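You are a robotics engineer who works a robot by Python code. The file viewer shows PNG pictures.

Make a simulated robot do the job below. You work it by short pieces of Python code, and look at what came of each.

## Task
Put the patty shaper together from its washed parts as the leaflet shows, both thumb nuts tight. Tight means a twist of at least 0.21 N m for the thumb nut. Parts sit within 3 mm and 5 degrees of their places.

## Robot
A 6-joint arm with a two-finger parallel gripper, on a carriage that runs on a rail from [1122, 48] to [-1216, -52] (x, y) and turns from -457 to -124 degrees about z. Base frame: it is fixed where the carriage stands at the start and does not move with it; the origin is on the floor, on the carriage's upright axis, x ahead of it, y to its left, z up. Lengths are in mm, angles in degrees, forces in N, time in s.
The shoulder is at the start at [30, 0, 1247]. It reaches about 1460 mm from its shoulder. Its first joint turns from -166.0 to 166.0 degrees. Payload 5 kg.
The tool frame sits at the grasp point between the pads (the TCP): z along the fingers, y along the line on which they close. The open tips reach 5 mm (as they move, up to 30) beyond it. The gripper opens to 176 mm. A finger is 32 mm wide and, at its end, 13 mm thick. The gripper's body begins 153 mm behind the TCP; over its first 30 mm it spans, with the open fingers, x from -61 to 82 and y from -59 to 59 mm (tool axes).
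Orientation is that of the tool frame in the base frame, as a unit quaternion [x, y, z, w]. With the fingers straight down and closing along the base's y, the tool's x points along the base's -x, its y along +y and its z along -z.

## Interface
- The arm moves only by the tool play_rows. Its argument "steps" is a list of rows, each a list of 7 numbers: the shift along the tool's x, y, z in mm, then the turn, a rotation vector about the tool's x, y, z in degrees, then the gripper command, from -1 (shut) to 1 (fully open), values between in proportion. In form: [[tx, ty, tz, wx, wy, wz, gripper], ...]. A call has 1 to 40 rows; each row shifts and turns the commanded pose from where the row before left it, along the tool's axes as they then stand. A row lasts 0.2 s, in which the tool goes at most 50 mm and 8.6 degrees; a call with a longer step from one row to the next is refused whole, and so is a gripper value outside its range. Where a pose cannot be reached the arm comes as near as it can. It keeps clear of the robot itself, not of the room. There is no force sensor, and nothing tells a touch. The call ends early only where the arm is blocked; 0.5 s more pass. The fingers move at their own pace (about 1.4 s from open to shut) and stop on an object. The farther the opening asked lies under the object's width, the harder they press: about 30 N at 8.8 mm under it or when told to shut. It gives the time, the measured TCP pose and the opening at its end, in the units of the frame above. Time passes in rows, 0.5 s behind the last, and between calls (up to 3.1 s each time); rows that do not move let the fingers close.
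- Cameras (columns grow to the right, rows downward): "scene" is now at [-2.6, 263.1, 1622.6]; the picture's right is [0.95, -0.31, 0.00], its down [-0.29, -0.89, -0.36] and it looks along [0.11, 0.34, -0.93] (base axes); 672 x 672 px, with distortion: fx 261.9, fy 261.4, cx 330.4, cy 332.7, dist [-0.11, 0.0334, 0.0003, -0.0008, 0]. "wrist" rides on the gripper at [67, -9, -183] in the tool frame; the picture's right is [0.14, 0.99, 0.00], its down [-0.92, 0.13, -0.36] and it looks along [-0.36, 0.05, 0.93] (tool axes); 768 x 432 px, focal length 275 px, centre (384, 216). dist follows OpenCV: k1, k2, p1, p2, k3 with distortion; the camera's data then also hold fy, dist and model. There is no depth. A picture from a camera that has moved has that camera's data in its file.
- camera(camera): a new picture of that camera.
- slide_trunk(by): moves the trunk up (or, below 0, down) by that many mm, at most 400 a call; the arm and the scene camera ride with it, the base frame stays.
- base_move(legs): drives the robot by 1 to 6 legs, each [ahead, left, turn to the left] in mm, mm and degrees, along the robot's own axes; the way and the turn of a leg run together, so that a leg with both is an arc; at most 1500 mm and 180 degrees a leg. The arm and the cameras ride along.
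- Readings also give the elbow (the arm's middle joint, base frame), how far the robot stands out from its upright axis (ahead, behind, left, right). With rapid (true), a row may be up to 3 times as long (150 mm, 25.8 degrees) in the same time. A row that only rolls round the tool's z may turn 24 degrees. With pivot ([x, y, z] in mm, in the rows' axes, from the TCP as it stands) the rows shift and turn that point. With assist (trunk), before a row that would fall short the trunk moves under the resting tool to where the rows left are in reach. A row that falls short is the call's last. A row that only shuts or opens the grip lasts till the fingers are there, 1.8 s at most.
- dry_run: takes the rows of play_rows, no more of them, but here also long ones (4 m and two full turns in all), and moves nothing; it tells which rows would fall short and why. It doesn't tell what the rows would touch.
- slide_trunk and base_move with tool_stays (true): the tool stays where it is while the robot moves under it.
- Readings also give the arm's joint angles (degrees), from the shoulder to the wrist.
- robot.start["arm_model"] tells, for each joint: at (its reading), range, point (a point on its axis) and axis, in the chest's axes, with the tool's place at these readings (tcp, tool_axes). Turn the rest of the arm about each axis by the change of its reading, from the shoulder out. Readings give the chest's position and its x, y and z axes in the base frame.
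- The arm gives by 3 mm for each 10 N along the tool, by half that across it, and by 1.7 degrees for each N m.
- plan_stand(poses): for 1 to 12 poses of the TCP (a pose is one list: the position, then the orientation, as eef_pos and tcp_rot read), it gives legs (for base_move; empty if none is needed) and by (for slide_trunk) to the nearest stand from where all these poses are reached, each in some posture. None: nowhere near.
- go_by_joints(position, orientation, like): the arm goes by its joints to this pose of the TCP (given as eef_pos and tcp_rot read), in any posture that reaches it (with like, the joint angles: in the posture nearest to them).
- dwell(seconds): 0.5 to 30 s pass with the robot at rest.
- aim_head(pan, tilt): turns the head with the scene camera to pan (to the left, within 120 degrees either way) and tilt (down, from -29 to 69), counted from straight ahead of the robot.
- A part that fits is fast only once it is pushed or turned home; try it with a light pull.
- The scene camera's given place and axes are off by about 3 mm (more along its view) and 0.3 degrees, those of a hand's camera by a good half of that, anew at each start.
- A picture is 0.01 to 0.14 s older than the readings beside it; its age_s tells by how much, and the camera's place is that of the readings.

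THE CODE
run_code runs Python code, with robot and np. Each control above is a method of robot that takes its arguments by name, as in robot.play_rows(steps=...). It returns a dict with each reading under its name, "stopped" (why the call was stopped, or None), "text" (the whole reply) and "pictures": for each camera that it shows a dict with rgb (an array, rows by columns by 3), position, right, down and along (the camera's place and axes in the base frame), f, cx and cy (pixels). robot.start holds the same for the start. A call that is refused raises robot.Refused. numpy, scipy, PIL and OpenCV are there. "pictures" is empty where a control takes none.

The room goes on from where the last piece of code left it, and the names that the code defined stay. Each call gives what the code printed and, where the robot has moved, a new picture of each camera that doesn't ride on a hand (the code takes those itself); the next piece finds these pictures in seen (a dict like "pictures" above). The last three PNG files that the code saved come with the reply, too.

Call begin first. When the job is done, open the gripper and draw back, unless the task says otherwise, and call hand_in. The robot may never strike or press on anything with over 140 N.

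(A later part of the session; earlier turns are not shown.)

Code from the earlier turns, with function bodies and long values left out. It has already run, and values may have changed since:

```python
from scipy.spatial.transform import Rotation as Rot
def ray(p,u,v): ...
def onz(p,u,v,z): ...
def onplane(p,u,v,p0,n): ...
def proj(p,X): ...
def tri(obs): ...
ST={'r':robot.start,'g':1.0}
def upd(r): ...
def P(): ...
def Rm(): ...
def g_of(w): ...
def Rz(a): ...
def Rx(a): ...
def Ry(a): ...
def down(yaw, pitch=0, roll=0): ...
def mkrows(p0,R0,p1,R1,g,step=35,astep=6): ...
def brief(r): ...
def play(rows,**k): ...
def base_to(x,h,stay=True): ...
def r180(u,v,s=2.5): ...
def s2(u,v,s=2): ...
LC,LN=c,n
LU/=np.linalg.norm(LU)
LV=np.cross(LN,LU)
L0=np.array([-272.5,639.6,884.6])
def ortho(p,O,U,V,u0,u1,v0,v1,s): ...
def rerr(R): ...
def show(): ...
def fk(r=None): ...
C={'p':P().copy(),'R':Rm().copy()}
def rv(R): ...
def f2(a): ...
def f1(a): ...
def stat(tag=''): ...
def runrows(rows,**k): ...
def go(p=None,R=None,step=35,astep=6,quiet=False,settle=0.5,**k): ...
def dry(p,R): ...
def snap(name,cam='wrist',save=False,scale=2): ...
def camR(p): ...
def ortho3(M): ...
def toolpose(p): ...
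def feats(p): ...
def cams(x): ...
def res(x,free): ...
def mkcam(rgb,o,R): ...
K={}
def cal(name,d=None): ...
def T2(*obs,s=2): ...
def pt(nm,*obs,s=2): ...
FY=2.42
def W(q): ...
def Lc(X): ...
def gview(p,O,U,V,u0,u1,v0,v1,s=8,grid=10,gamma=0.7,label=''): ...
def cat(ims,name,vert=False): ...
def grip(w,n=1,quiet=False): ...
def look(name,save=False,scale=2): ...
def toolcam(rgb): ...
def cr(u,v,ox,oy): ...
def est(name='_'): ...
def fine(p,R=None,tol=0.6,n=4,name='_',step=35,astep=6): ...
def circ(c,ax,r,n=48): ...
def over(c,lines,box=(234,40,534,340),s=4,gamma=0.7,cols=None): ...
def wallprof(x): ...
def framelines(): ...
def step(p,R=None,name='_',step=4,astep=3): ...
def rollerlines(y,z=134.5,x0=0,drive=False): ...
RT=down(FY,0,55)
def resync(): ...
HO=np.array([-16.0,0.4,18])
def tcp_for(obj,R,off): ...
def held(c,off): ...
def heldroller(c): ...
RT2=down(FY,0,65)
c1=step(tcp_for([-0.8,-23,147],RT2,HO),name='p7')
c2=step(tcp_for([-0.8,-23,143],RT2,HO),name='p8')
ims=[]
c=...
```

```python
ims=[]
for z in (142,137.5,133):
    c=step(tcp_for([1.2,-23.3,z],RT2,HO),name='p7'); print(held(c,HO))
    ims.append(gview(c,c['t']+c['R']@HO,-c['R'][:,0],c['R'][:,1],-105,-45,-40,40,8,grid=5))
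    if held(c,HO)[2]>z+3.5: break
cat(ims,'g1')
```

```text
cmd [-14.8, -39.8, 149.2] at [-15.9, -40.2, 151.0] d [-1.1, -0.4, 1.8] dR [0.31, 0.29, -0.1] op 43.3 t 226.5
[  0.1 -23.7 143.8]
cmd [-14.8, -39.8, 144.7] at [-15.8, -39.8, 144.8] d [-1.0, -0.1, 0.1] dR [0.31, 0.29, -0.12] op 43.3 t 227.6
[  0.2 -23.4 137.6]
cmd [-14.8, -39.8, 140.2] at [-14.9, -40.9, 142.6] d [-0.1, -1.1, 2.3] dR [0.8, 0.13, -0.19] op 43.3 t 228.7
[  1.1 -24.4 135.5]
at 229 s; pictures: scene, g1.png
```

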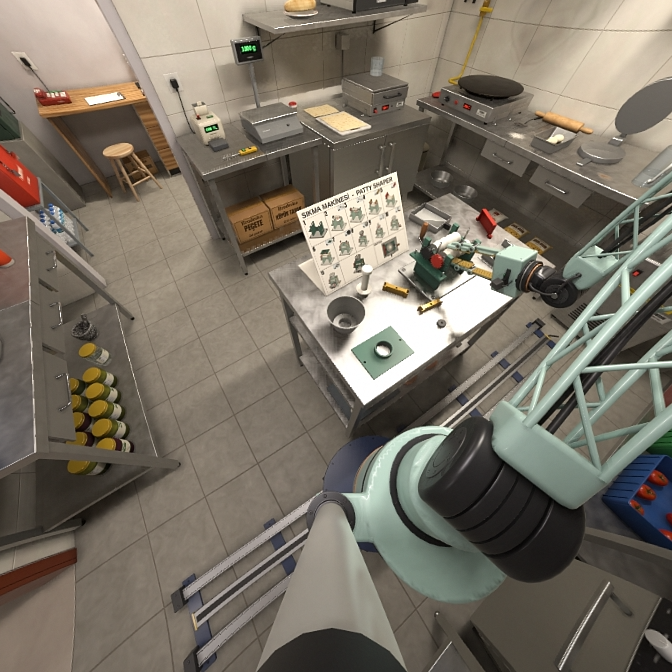

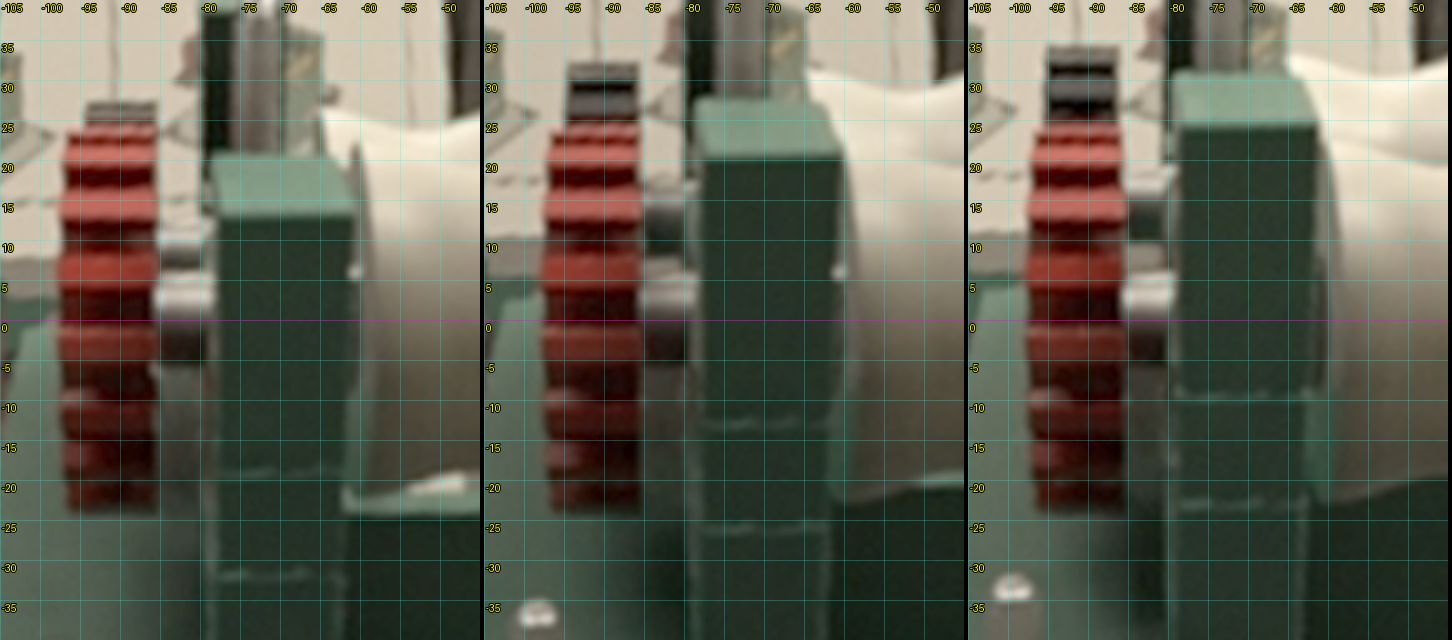

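```python
c=step(tcp_for([0.8,-23.5,134.5],RT2,HO))
grip(60)
go(C['p']-RT2[:,2]*75,step=15)
go(W([0,-100,240]),down(FY,0,30),settle=0)
go(W([50,-15,235]),down(FY,0))
grip(176)
c=look('q2')
go(W([0,-20,225]),down(FY+90,0))
c2=look('q3')
over(c,framelines()+rollerlines(23,x0=-.5)+rollerlines(-23,drive=True),box=(284,0,524,270),s=4.5).save('g1.png')
over(c2,framelines()+rollerlines(23,x0=-.5)+rollerlines(-23,drive=True),box=(234,70,554,290),s=4.5).save('g2.png')
```

```text
cmd [-15.2, -40.0, 141.7] at [-15.8, -40.2, 142.8] d [-0.6, -0.2, 1.1] dR [0.55, 0.11, -0.2] op 43.3 t 229.7
grip 60 -> 60.4 t 230.5
 t 232.7 C [150.3, 408.8, 1053.4] d [-0.2, 0.4, 0.2] dfk [-0.3, -0.8, 1.8] dR [0.41, 0.09, -0.2] op 60.4 j [48.7, 46.5, 0.0, 132.4, 97.3, 65.3, -88.9]
 t 234.3 C [165.1, 417.4, 1120.0] d [-0.9, -1.0, 0.9] dfk [-0.1, -2.7, 0.7] dR [0.02, 0.12, 0.22] op 60.4 j [35.5, 28.0, 0.0, 123.5, 60.9, 32.4, -33.1]
 t 236.2 C [211.5, 504.5, 1115.0] d [0.3, -2.2, 1.0] dfk [1.9, -2.4, 1.3] dR [0.45, 0.35, -0.01] op 60.4 j [19.5, 35.3, 0.0, 100.0, 0.8, 44.6, 36.4]
grip 176 -> 176.2 t 237.5
 t 241.5 C [161.8, 497.4, 1105.0] d [-0.2, -0.4, -0.2] dfk [-0.4, -0.1, -0.6] dR [-0.08, 0.08, -0.15] op 176.2 j [17.1, 33.2, 0.0, 106.3, 0.1, 40.5, -50.5]
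at 241 s; pictures: scene, g1.png, g2.png
```

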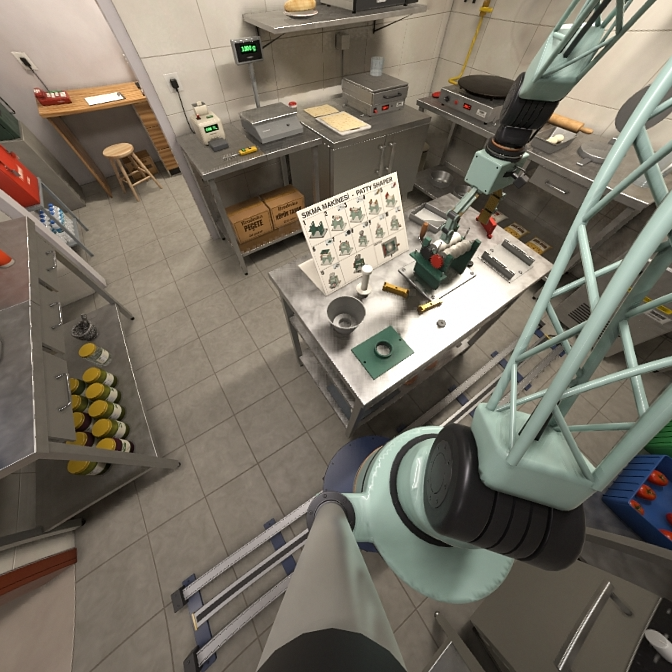

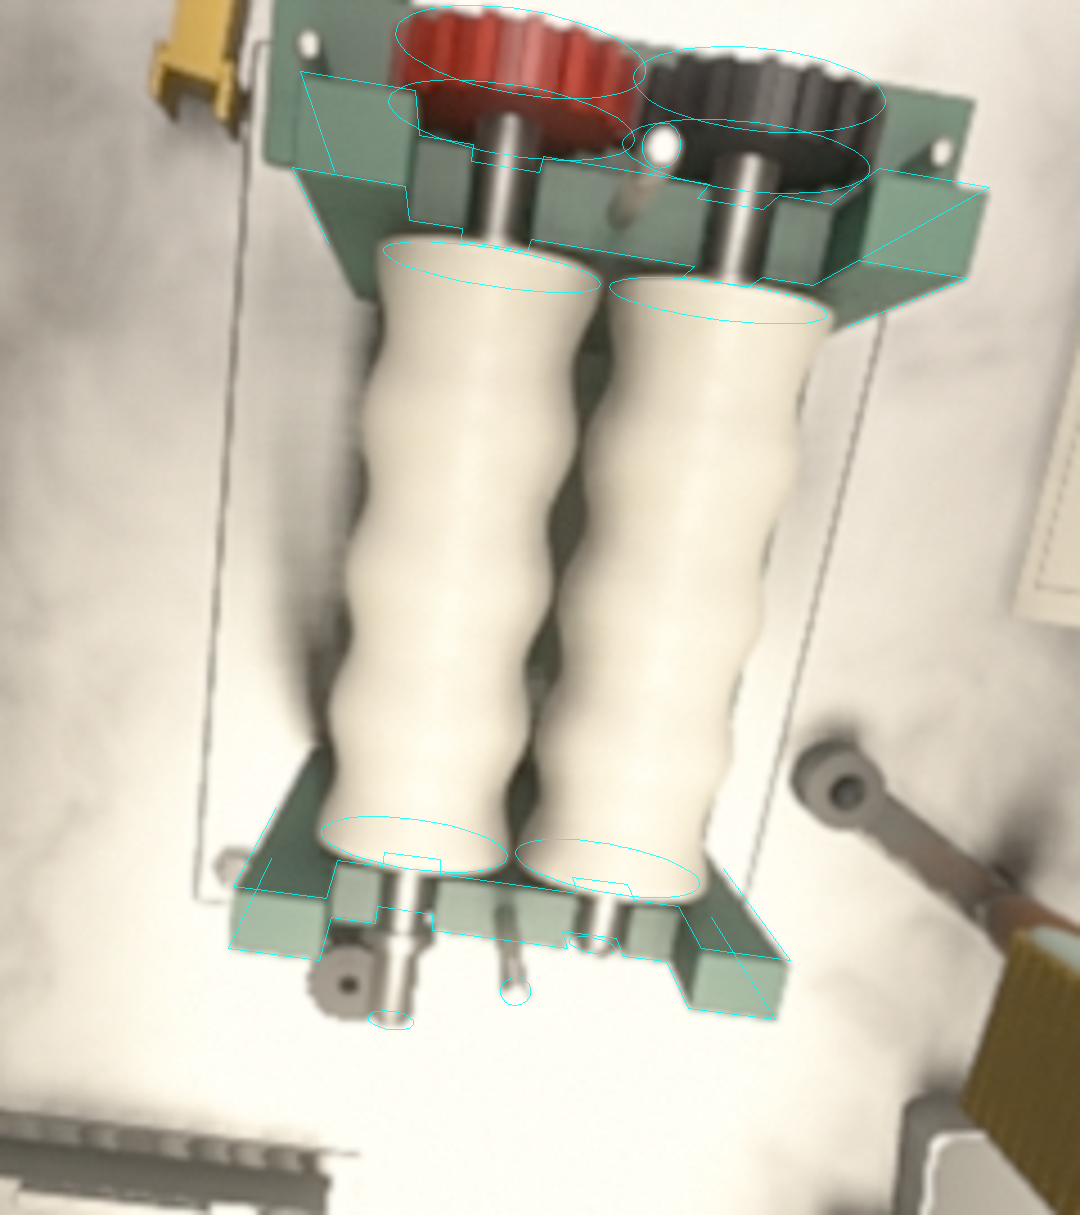

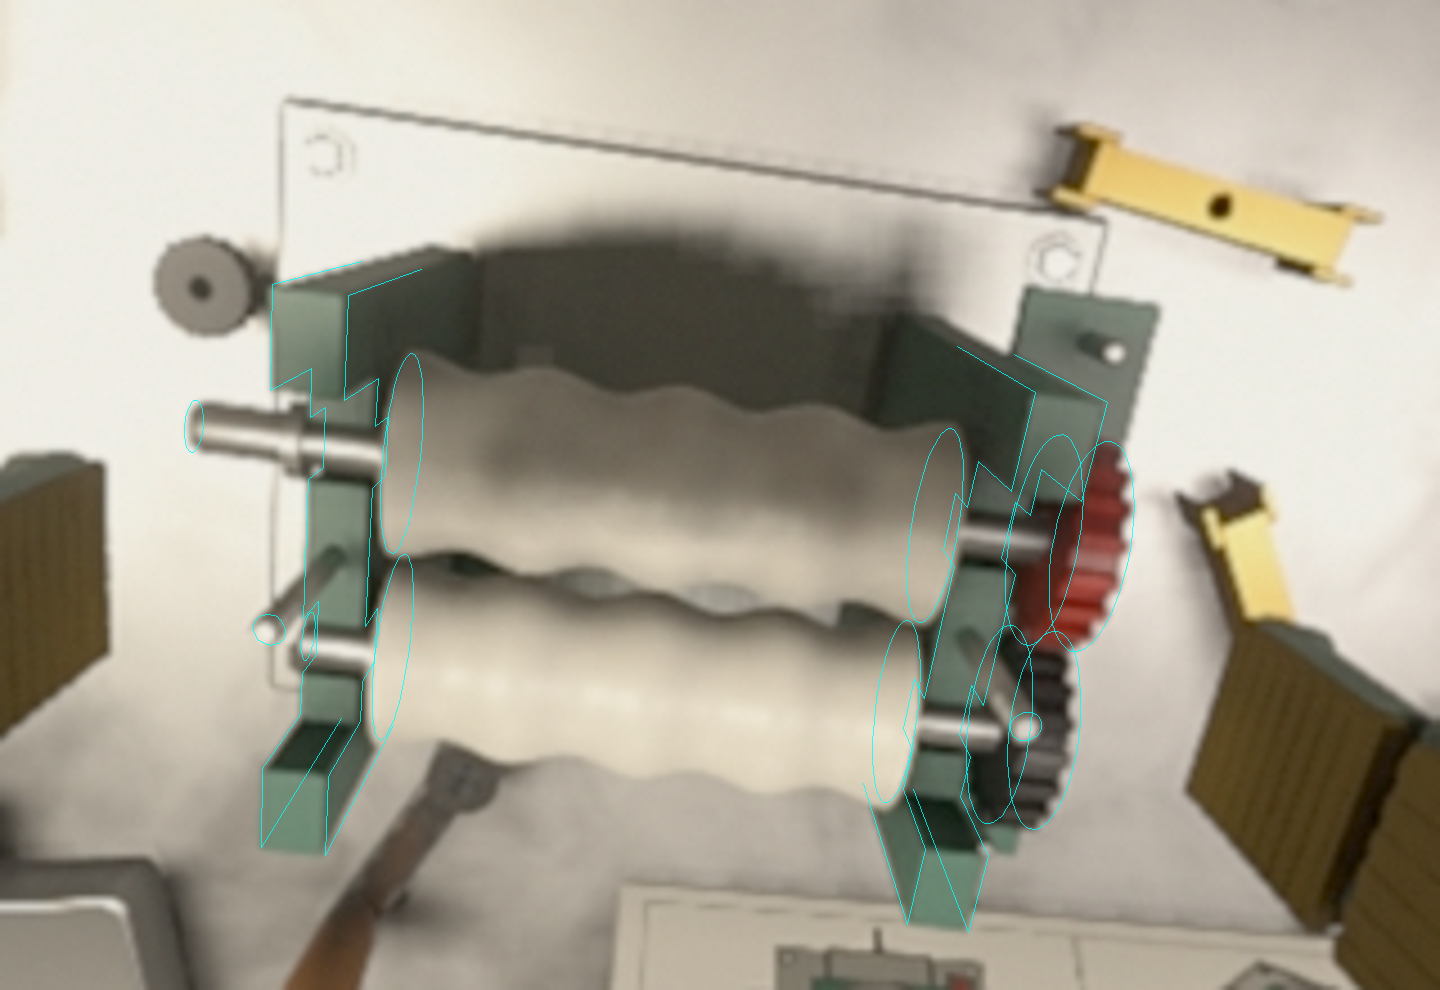

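```python
go([20,430,1110],down(FY+90,0),settle=0)
go([-20,400,1010],down(FY+90,10)); look('k1',save=True)
go([-30,450,1060],down(FY+20,0),settle=0)
go([-35,470,1030],down(FY,0)); look('k2',save=True)
print(ST['r']['text'])
```

```text
t 242.9 C [20.0, 430.0, 1110.0] d [-0.4, 0.2, -1.6] dfk [0.1, 0.6, -1.0] dR [0.33, -0.48, -0.31] op 176.2 j [12.6, 23.7, 0.0, 125.6, -0.4, 30.1, -45.6]
 t 245.1 C [-20.0, 400.0, 1010.0] d [1.4, -0.6, -1.8] dfk [1.1, -0.5, -2.7] dR [0.31, 0.07, -0.3] op 176.2 j [16.9, 29.8, 0.0, 139.3, 62.2, 8.9, -111.7]
 t 248.0 C [-30.0, 450.0, 1060.0] d [-2.4, 1.3, 0.3] dfk [-1.1, 1.4, -0.3] dR [0.36, -0.05, -0.41] op 176.2 j [7.6, 27.0, 0.0, 129.3, 0.4, 23.4, 28.9]
 t 249.7 C [-35.0, 470.0, 1030.0] d [-0.8, -1.1, 0.8] dfk [0.6, 0.1, -0.5] dR [0.45, 0.24, -0.13] op 176.2 j [6.4, 30.3, 0.0, 128.6, 1.4, 20.8, 48.8]
clock: 249.7
eef_pos: [-35.8, 468.9, 1030.8]
tcp_rot: [-0.02, 1.0, 0.004, -0.002]
opening: 176.2
joint angles: [6.4, 30.3, 0.0, 128.6, 1.4, 20.8, 48.8]
elbow: [-163.4, 299.5, 1785.9]
trunk travel left (down, up): [-214.0, 136.0]
robot x, y, heading: [-401.2, -17.8, 58.7]
stands out: [1084.0, 691.0, 945.0, 1536.0]
chest position: [-401.2, -16.6, 1247.1]
chest axes: [[0.5177, 0.8556, 0.0], [-0.8556, 0.5177, 0.0], [0.0, 0.0001, 1.0]]
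head pan, tilt: [0.0, 60.0]
at 250 s; pictures: scene, k1.png, k2.png
```

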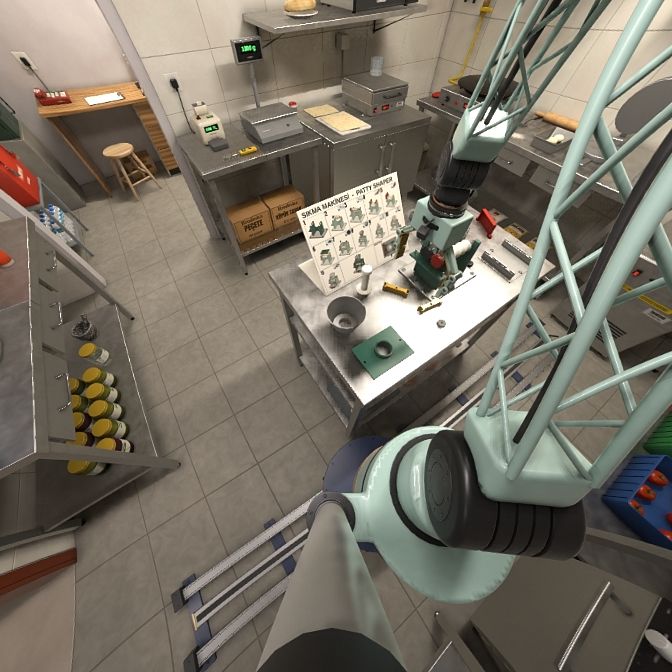

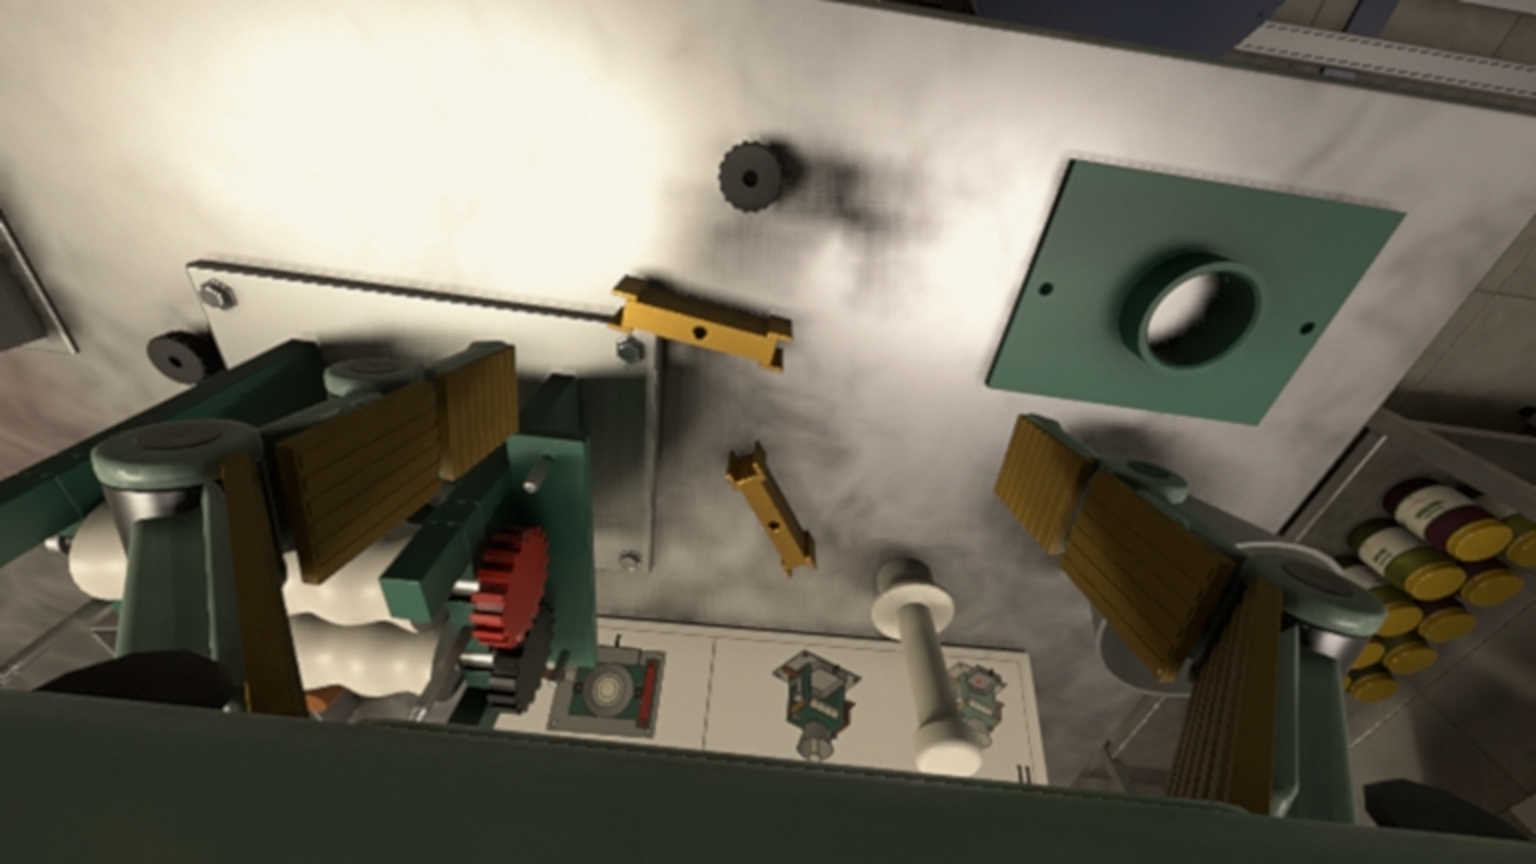

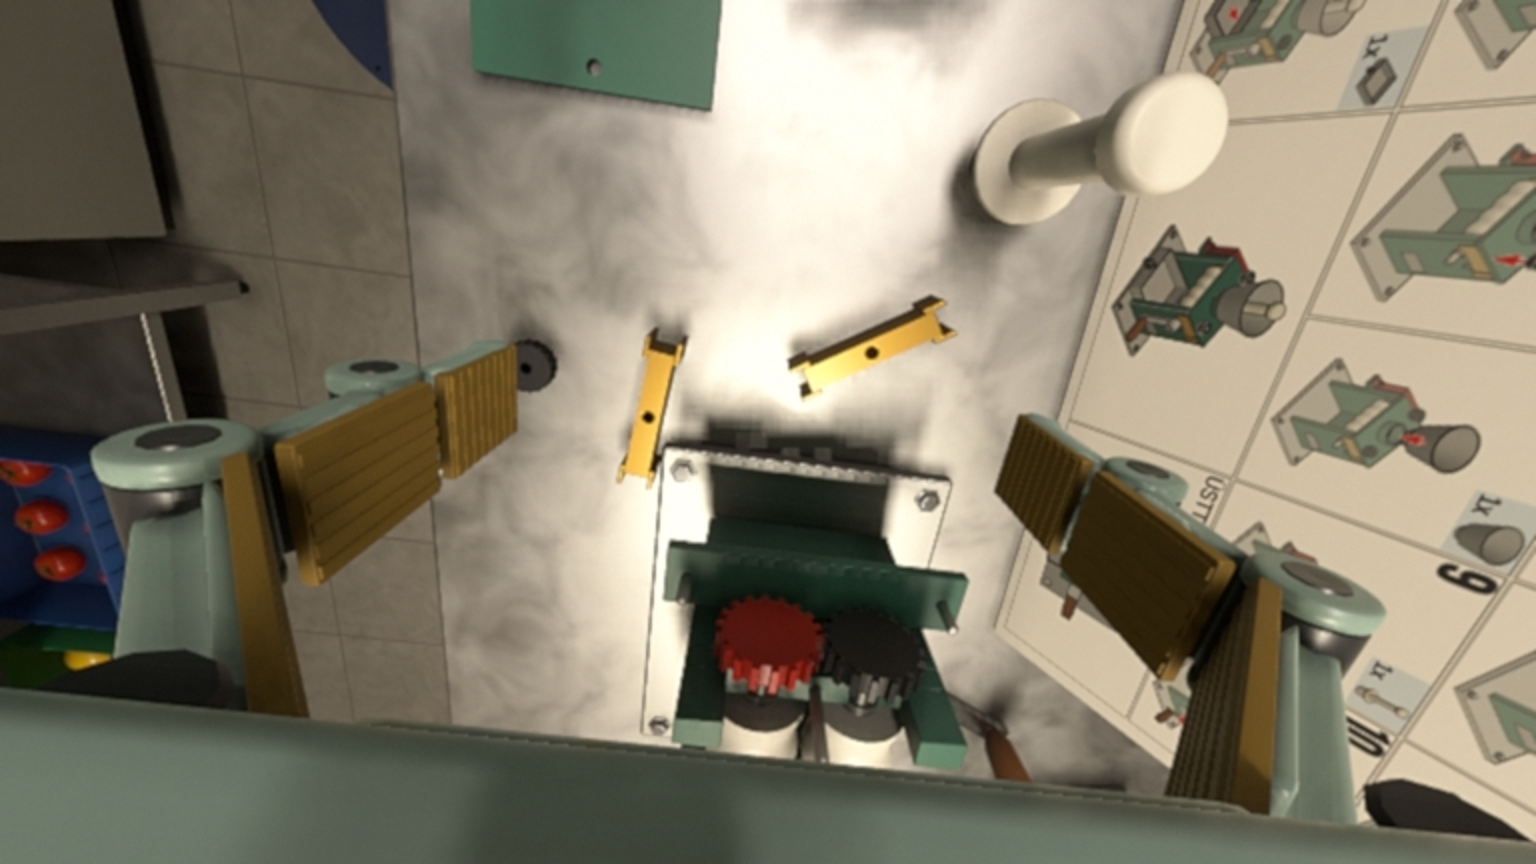

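```python
cA=pt('capA',('k1',700,332),('k2',648,417),('f1',1006,181),('f3',1124,19))
cB=pt('capB',('k1',773,525),('k2',872,353),('f1',1051,369),('f3',1111,271),('f4',741,522))
n2=pt('nut2',('k1',750,178),('k2',526,368),('f1',1043,70))
h1=pt('lid hole R',('k1',1046,289),('k2',594,67),('f1',1244,153),('f4',898,615))
h2=pt('lid hole L',('k1',1307,328),('f1',1433,176),('f4',869,703))
tt=pt('tamper top',('k1',950,757),('k2',1170,133),('f1',1308,500),('f3',1321,461),('f4',652,707))
print(np.linalg.norm(h1-h2))
X,Y,Z=np.eye(3)
cat([cat([gview(K[k],cc,X,Y,-55,55,-50,50,6,label=k) for k in('k1','k2')],None) for cc in(cA,cB)],'g1',True)
```

```text
capA [16.8, 409.5, 907.6] [0.4, 0.2, 0.8, 1.0]
capB [-43.6, 529.0, 908.4] [0.3, 0.6, 0.8, 0.8, 0.3]
nut2 [3.4, 334.9, 896.6] [0.4, 0.5, 0.4]
lid hole R [-156.7, 360.6, 887.3] [0.6, 0.4, 0.8, 0.5]
lid hole L [-299.5, 355.6, 888.8] [0.5, 1.6, 1.2]
tamper top [-150.6, 580.3, 1011.1] [1.2, 2.3, 1.0, 2.6, 1.1]
142.86483915284083
at 250 s; pictures: g1.png
```

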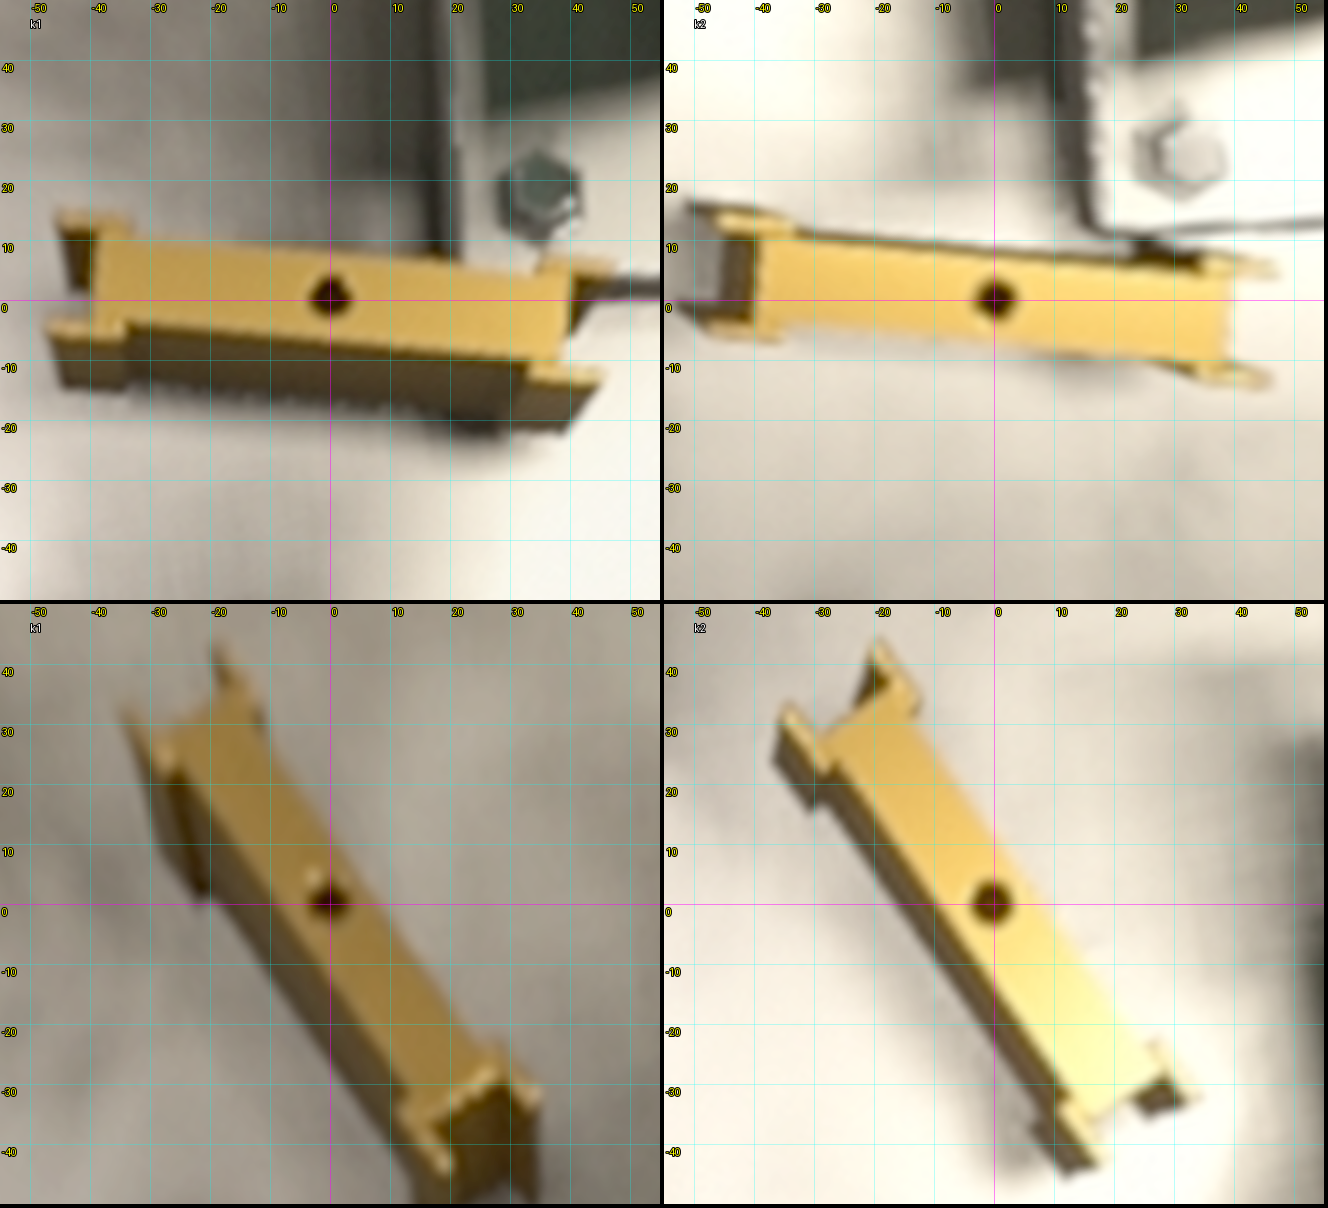

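```python
def tipz(w): return float(np.interp(w,[0,14,28,44,60,80,120,176],[25,26.5,28,29,29.5,28.5,23,5]))
def boxpts(x0,x1,y0,y1,z0,z1,d=8):
    g=[np.linspace(a,b,max(2,int(np.ceil((b-a)/d))+1)) for a,b in((x0,x1),(y0,y1),(z0,z1))]
    Pp=np.array(np.meshgrid(*g)).reshape(3,-1).T
    on=np.isclose(Pp,[x0,y0,z0]).any(1)|np.isclose(Pp,[x1,y1,z1]).any(1); return Pp[on]
def handpts(w):
    t=tipz(w);h=w/2
    F=[boxpts(-16,16,h,h+13,t-30,t),boxpts(-19,19,h,h+28,t-58,t-30),boxpts(-19,19,h,h+32,t-85,t-58),boxpts(-22,22,h,h+42,t-115,t-85)]
    for a in np.linspace(0,1,5):
        y=(1-a)*(h+22)+a*40; z=(1-a)*(t-110)+a*-153; F.append(boxpts(-22,22,y-20,y+22,z-5,z+5,12))
    F=np.vstack(F)
    return np.vstack([F,F*[1,-1,1],boxpts(-61,85,-62,62,-250,-153,12),boxpts(-55,55,-55,55,-400,-250,20)])
def sdbox(Q,lo,hi):
    d=np.maximum(np.array(lo)-Q,Q-np.array(hi)); return np.linalg.norm(np.maximum(d,0),axis=1)+np.minimum(d.max(1),0)
def sdcyl(Q,c,r,z0,z1):
    d=np.c_[np.hypot(Q[:,0]-c[0],Q[:,1]-c[1])-r,np.maximum(z0-Q[:,2],Q[:,2]-z1)]; return np.linalg.norm(np.maximum(d,0),axis=1)+np.minimum(d.max(1),0)
def sdleaf(Q):
    q=Q-L0; return sdbox(np.c_[q@LU,q@LV,q@LN],[-3,0,-200],[425,302,2])
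OB={'table':lambda Q:sdbox(Q,[-400,245,0],[665,900,880]),
'wallL':lambda Q:sdbox(Lc(Q),[-79,-60,0],[-65,60,170]),'wallR':lambda Q:sdbox(Lc(Q),[65,-60,0],[79,60,170]),
'rollers':lambda Q:sdbox(Lc(Q),[-97,-45,110],[106,47,157]),'ledge':lambda Q:sdbox(Lc(Q),[-108,-72,98],[-79,72,123]),
'studs':lambda Q:np.minimum(sdcyl(Lc(Q),[-72,0],3,0,191),sdcyl(Lc(Q),[72,0],3,0,191)),
'leaflet':sdleaf,'tamper':lambda Q:sdcyl(Q,[-150,580],27,880,1014),'hopper':lambda Q:sdcyl(Q,[-285,485],66,880,975),
'crank':lambda Q:sdcyl(Q,[244,706],13,880,957),'guard':lambda Q:sdbox(Q,[520,550,880],[600,690,952]),'tray':lambda Q:sdbox(Q,[310,690,880],[460,860,912]),'rack':lambda Q:sdbox(Q,[390,340,880],[555,500,925])}
def clear(p0,R0,p1,R1,w=None,extra=None,skip=()):
    H=handpts(ST['r']['opening'] if w is None else w)
    if extra is not None: H=np.vstack([H,extra])
    r=Rot.from_matrix(R0.T@R1).as_rotvec(); n=int(max(2,np.linalg.norm(p1-p0)/12,np.degrees(np.linalg.norm(r))/4)); best={}
    for a in np.linspace(0,1,n+1):
        Q=H@(R0@Rot.from_rotvec(r*a).as_matrix()).T+p0+(p1-p0)*a
        for k,f in OB.items():
            if k not in skip: best[k]=min(best.get(k,1e9),f(Q).min())
    return {k:round(float(v)) for k,v in sorted(best.items(),key=lambda t:t[1])[:3]}
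def safe(p,R=None,margin=8,extra=None,skip=(),**k):
    p=np.array(p,float); R=C['R'] if R is None else R
    d=clear(C['p'],C['R'],p,R,extra=extra,skip=skip)
    if min(d.values())<margin: raise RuntimeError('too near %s'%d)
    k.setdefault('quiet',True); r=go(p,R,**k); print('->',f1(p),d,ST['r']['joint angles'])
    if ST['bad']: raise RuntimeError('short')
    return r
grip(0)
RA=down(-5.3)
safe([cA[0],cA[1],1000],RA)
c=fine([cA[0],cA[1],908+36],RA,n=2,step=20)
for h in (30,26,23,20,17):
    c=step([cA[0],cA[1],908+h])
    if c['t'][2]-C['p'][2]>2.5: break
print('tip',c['t'][2]-908)
go([cA[0],cA[1],908+45],step=10)
```

```text
grip 0 -> 0.0 t 251.6
-> [16.8, 409.5, 1000.0] {'ledge': 19, 'rollers': 38, 'wallL': 43} [14.2, 32.8, 0.0, 130.7, 1.5, 16.2, 48.3]
fine 1 local [-148.9, -101.7, 64.2] err [-0.4, 0.0, 0.2] [-0.28, -0.12, 0.15] t 255.6 op 0.0 j [13.8, 38.1, 0.0, 131.1, -1.1, 10.9, 51.2]
cmd [-148.6, -101.7, 58.0] at [-149.9, -100.9, 58.3] d [-1.4, 0.8, 0.3] dR [-0.13, -0.19, 0.12] op 0.0 t 256.9
cmd [-148.6, -101.7, 54.0] at [-149.5, -102.0, 54.6] d [-0.9, -0.3, 0.6] dR [-0.22, 0.02, 0.14] op 0.0 t 257.9
cmd [-148.6, -101.7, 51.0] at [-149.4, -102.0, 54.5] d [-0.8, -0.4, 3.5] dR [-0.19, 0.03, 0.13] op 0.0 t 258.8
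tip 26.46088879148715
 t 260.4 C [16.8, 409.5, 953.0] d [-0.3, 0.3, 0.1] dfk [0.1, 0.6, -0.0] dR [-0.23, -0.1, 0.03] op 0.0 j [13.8, 37.2, 0.0, 131.0, -1.0, 11.9, 51.1]
at 260 s; pictures: scene
```

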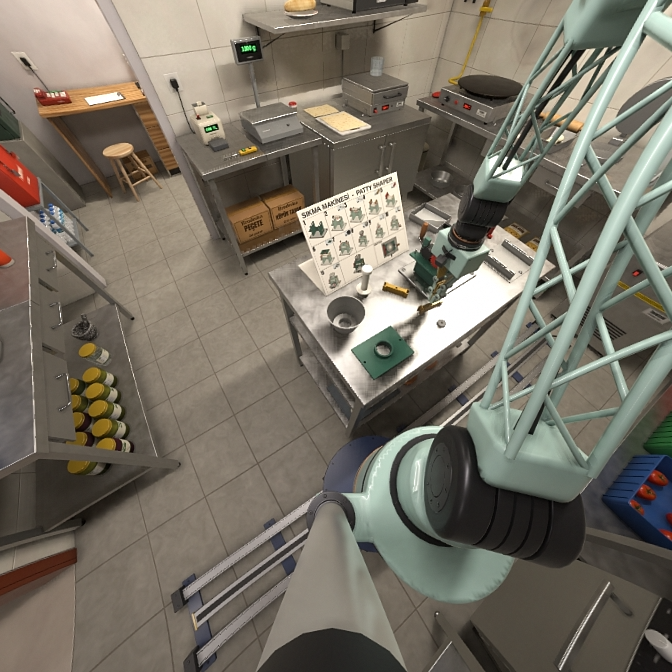

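```python
def tipz(w): return float(np.interp(w,[0,14,28,44,60,80,120,176],[26.5,28,29,30,30,29,24,5]))
grip(34)
print(clear(C['p'],RA,np.array([cA[0],cA[1],925]),RA))
c=fine([cA[0],cA[1]-0.3,925],RA,n=2,step=10,name='p1')
grip(0); upd(robot.dwell(seconds=0.5)); c=look('p2'); print(c['t'],ST['r']['opening'])
zt=c['t'][2]-908
go(C['p']+[0,0,10],step=5,quiet=True)
go(C['p']+[0,0,50],step=20)
c=look('p3')
cat([gview(toolcam(K[k]['rgb']),[0,0,zt],[-1,0,0],[0,1,0],-60,60,-25,25,10,label=k,grid=5) for k in('p1','p2','p3')],'g1',True)
```

```text
grip 34 -> 34.0 t 261.1
{'ledge': 11, 'table': 16, 'rollers': 22}
fine 1 local [-147.8, -102.3, 45.5] err [0.8, -0.3, 0.5] [-0.1, -0.15, -0.42] t 263.8 op 34.0 j [14.0, 39.9, 0.0, 131.2, -1.2, 9.0, 51.7]
grip 0 -> 14.1 t 264.5
[ 17.6 408.9 925.5] 14.1
 t 267.9 C [16.8, 409.2, 985.0] d [-0.2, 0.1, 0.7] dfk [0.5, -0.0, 1.5] dR [-0.12, -0.11, -0.43] op 0.0 j [13.9, 33.9, 0.0, 130.7, -0.7, 15.4, 51.3]
at 268 s; pictures: scene, g1.png
```

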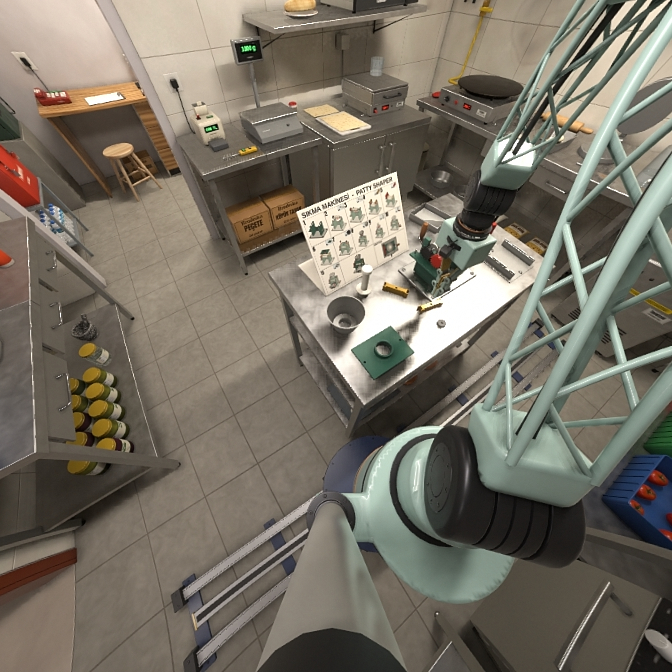

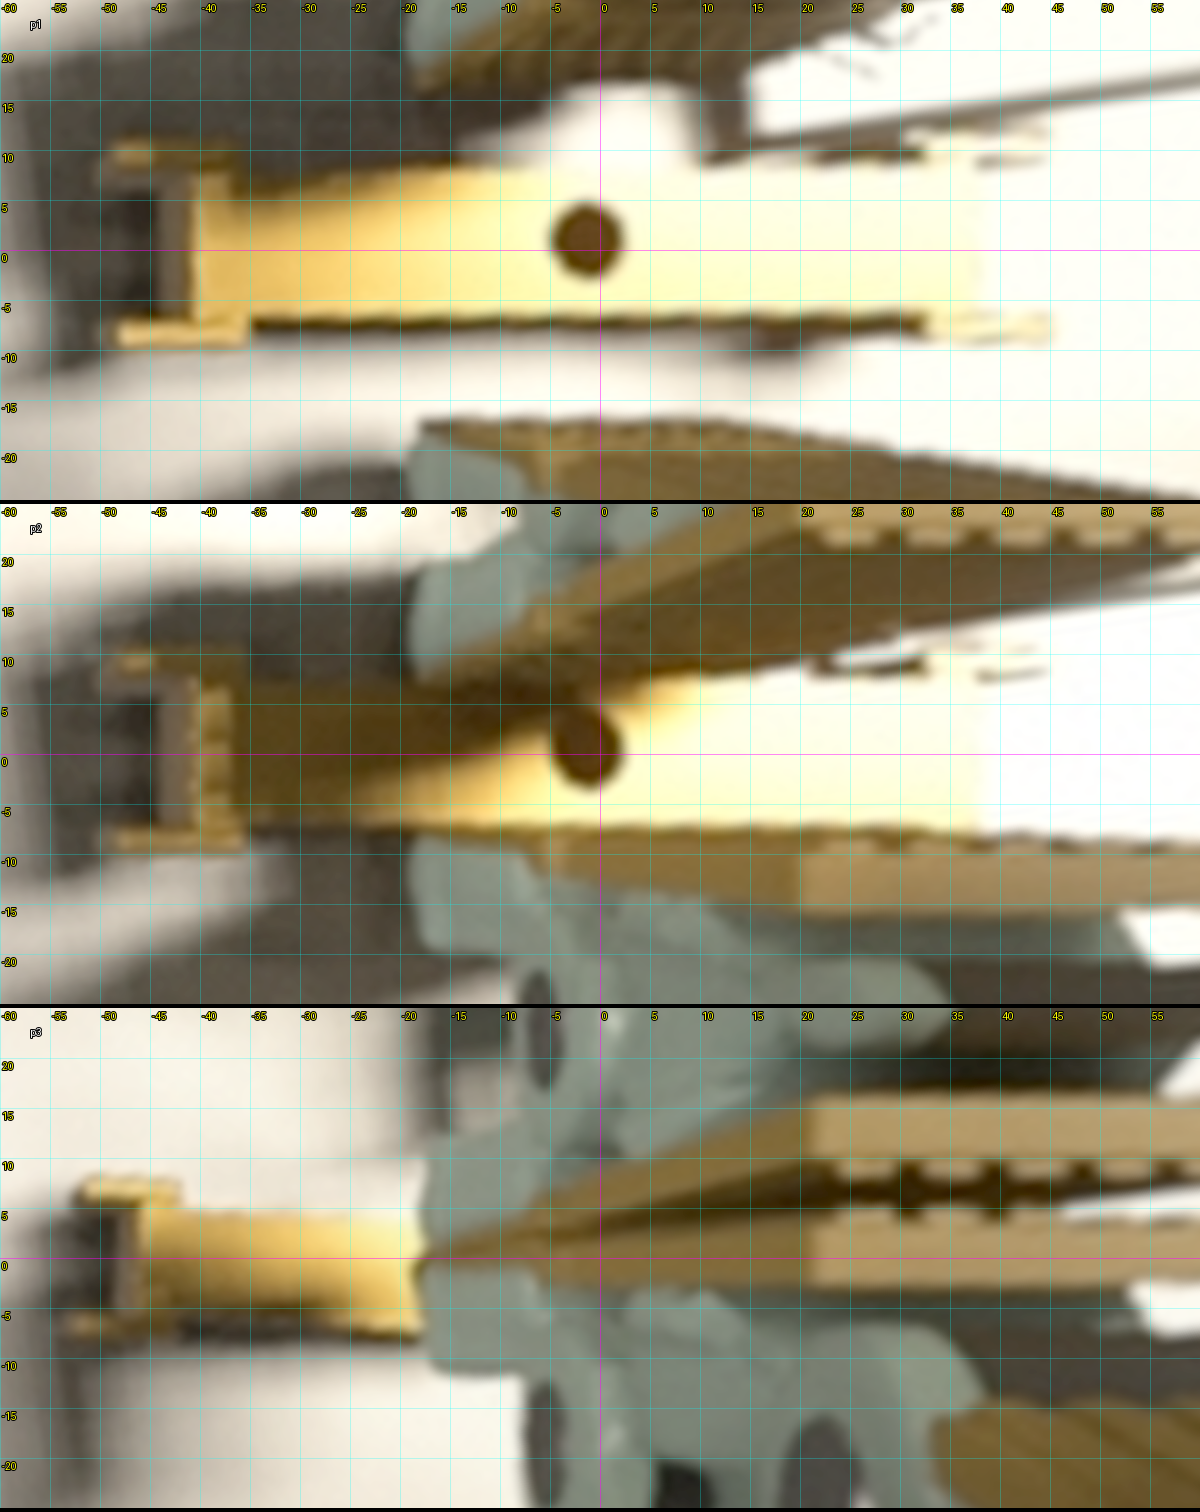

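```python
grip(50); upd(robot.dwell(seconds=0.5)); c=look('p4',save=True)
cat([gview(K[k],cA,X,Y,-55,55,-30,30,10,label=k,grid=5) for k in('p1','p4')],'g1',True)
```

```text
grip 50 -> 49.7 t 268.8
at 269 s; pictures: scene, p4.png, g1.png
```

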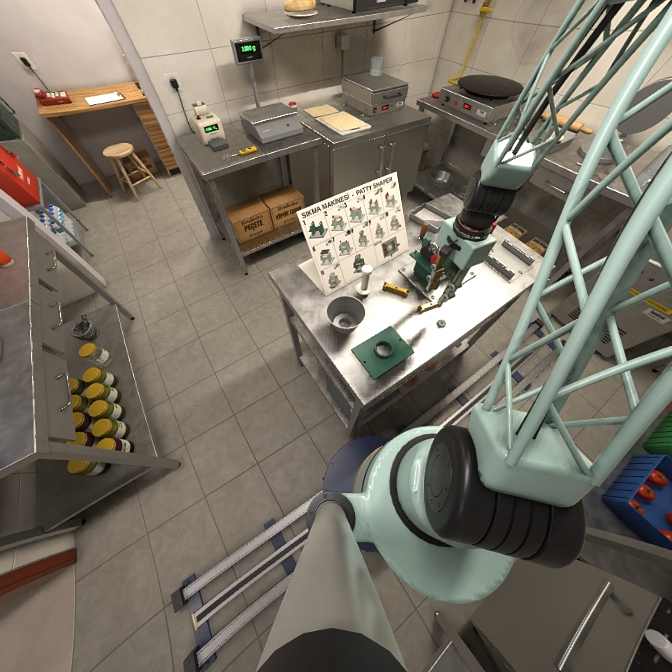

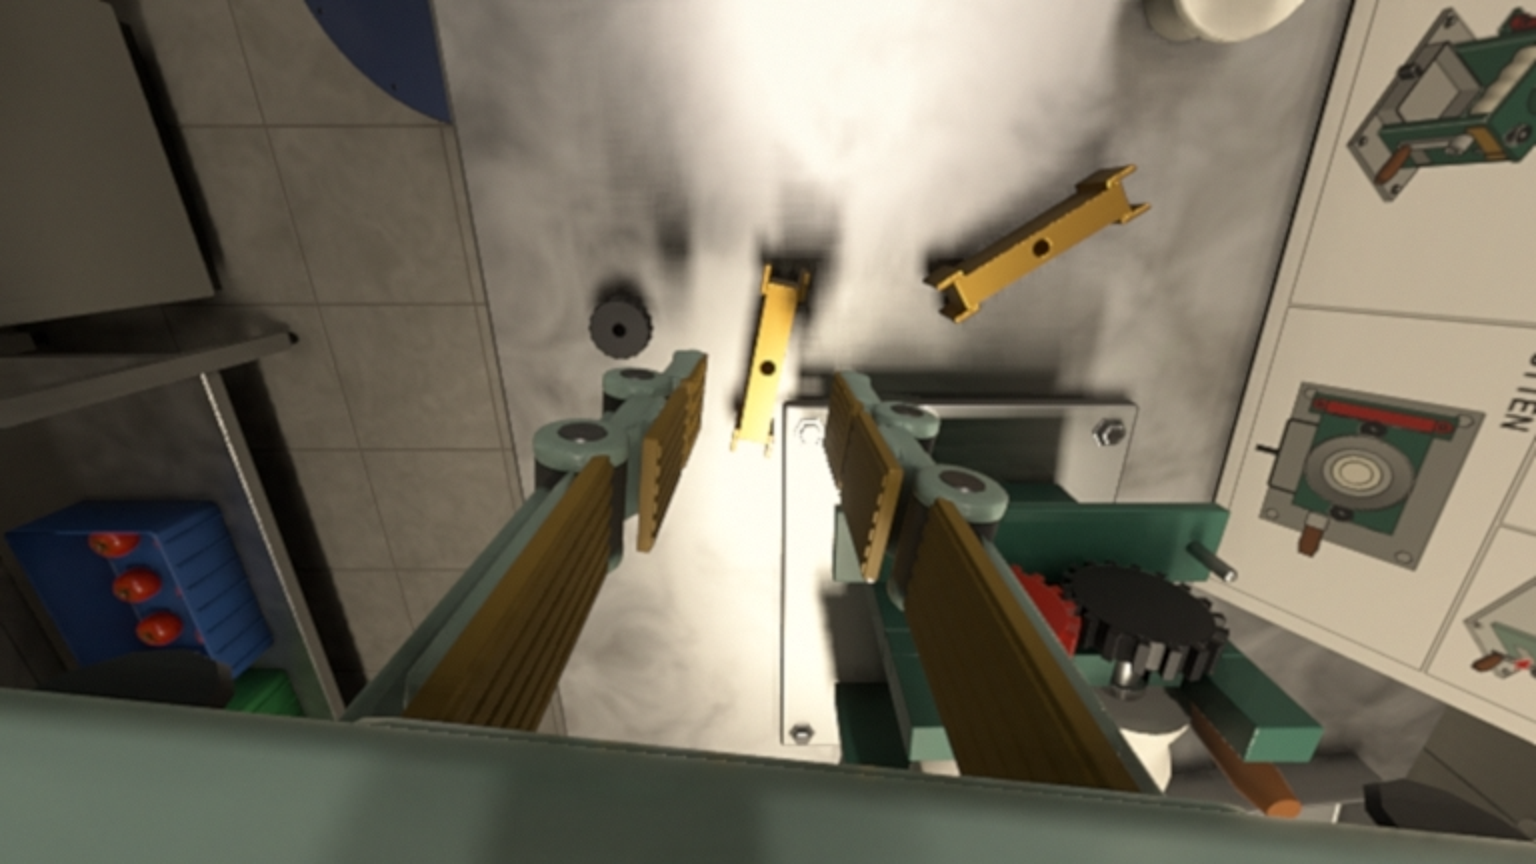

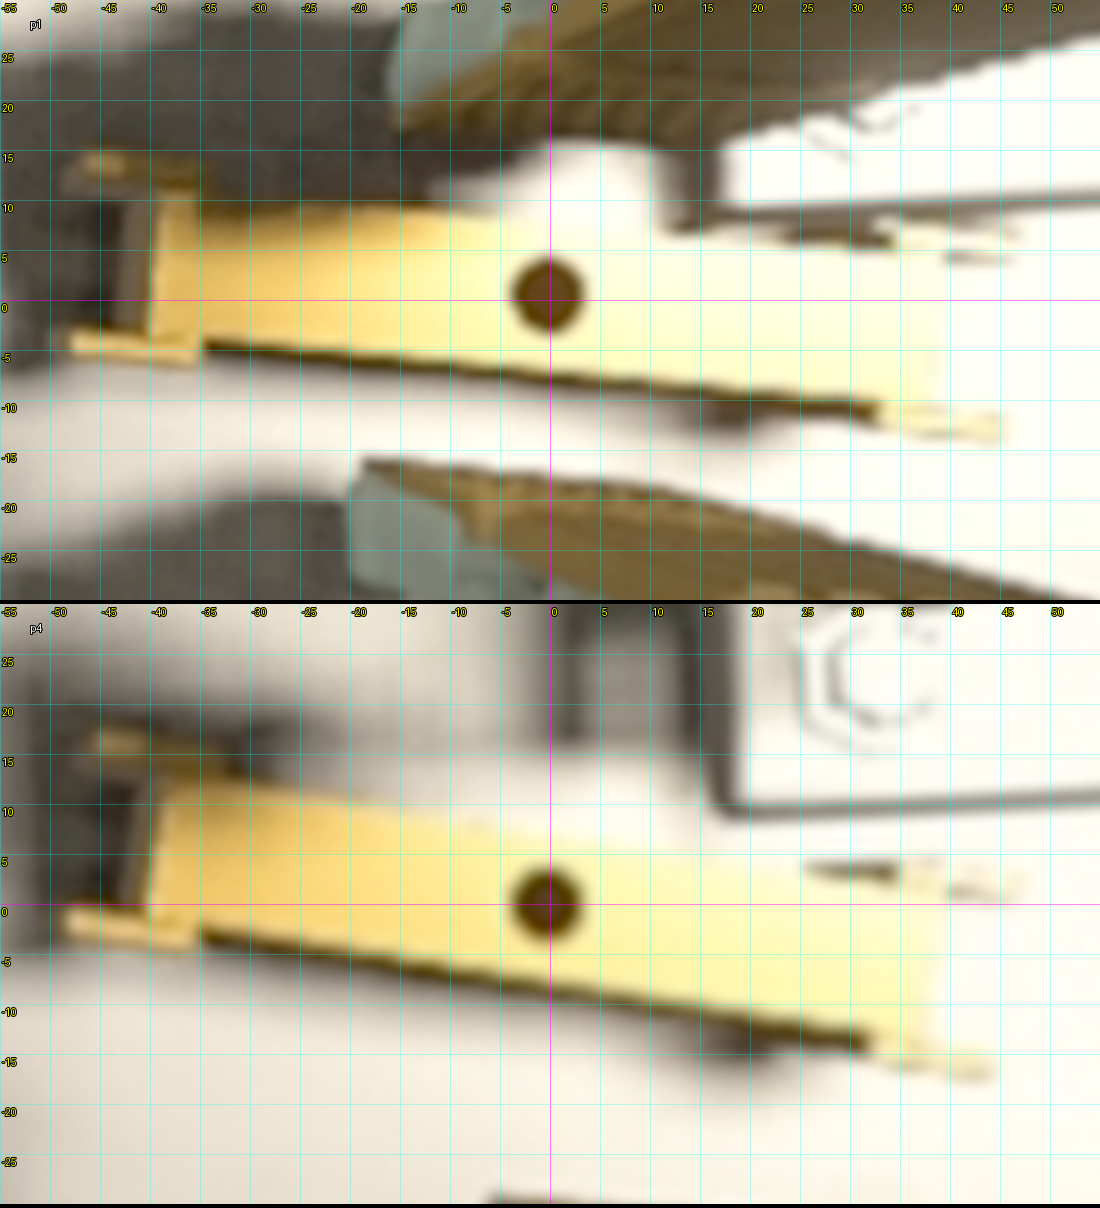

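```python
RA=down(-8.7)
grip(32)
print(clear(C['p'],RA,np.array([cA[0],cA[1],919]),RA))
go([cA[0]-0.3,cA[1]-0.4,935],RA,step=15,quiet=True)
c=fine([cA[0]-0.3,cA[1]-0.4,919],RA,n=2,step=8,name='p1')
grip(0); upd(robot.dwell(seconds=0.5)); c=look('p2'); print(c['t'],ST['r']['opening'])
zt=c['t'][2]-908
step(C['p']+[0,0,6],step=3,name='p3')
upd(robot.dwell(seconds=1)); look('p4'); print(ST['r']['opening'])
cat([gview(toolcam(K[k]['rgb']),[0,0,zt],[-1,0,0],[0,1,0],-60,60,-20,20,10,label=k,grid=5) for k in('p2','p3','p4')],'g1',True)
```

```text
grip 32 -> 31.4 t 269.9
{'ledge': 7, 'table': 10, 'rollers': 18}
fine 1 local [-148.2, -101.5, 39.2] err [0.7, 0.6, 0.2] [0.08, -0.11, -0.09] t 274.0 op 31.4 j [13.9, 40.6, 0.0, 131.3, -0.2, 8.0, 53.8]
grip 0 -> 13.9 t 274.7
[ 16.9 409.6 919.2] 13.9
cmd [-148.9, -102.1, 45.0] at [-149.5, -100.7, 44.9] d [-0.6, 1.3, -0.1] dR [0.01, -0.11, 0.03] op 13.9 t 276.7
13.9
at 278 s; pictures: scene, g1.png
```

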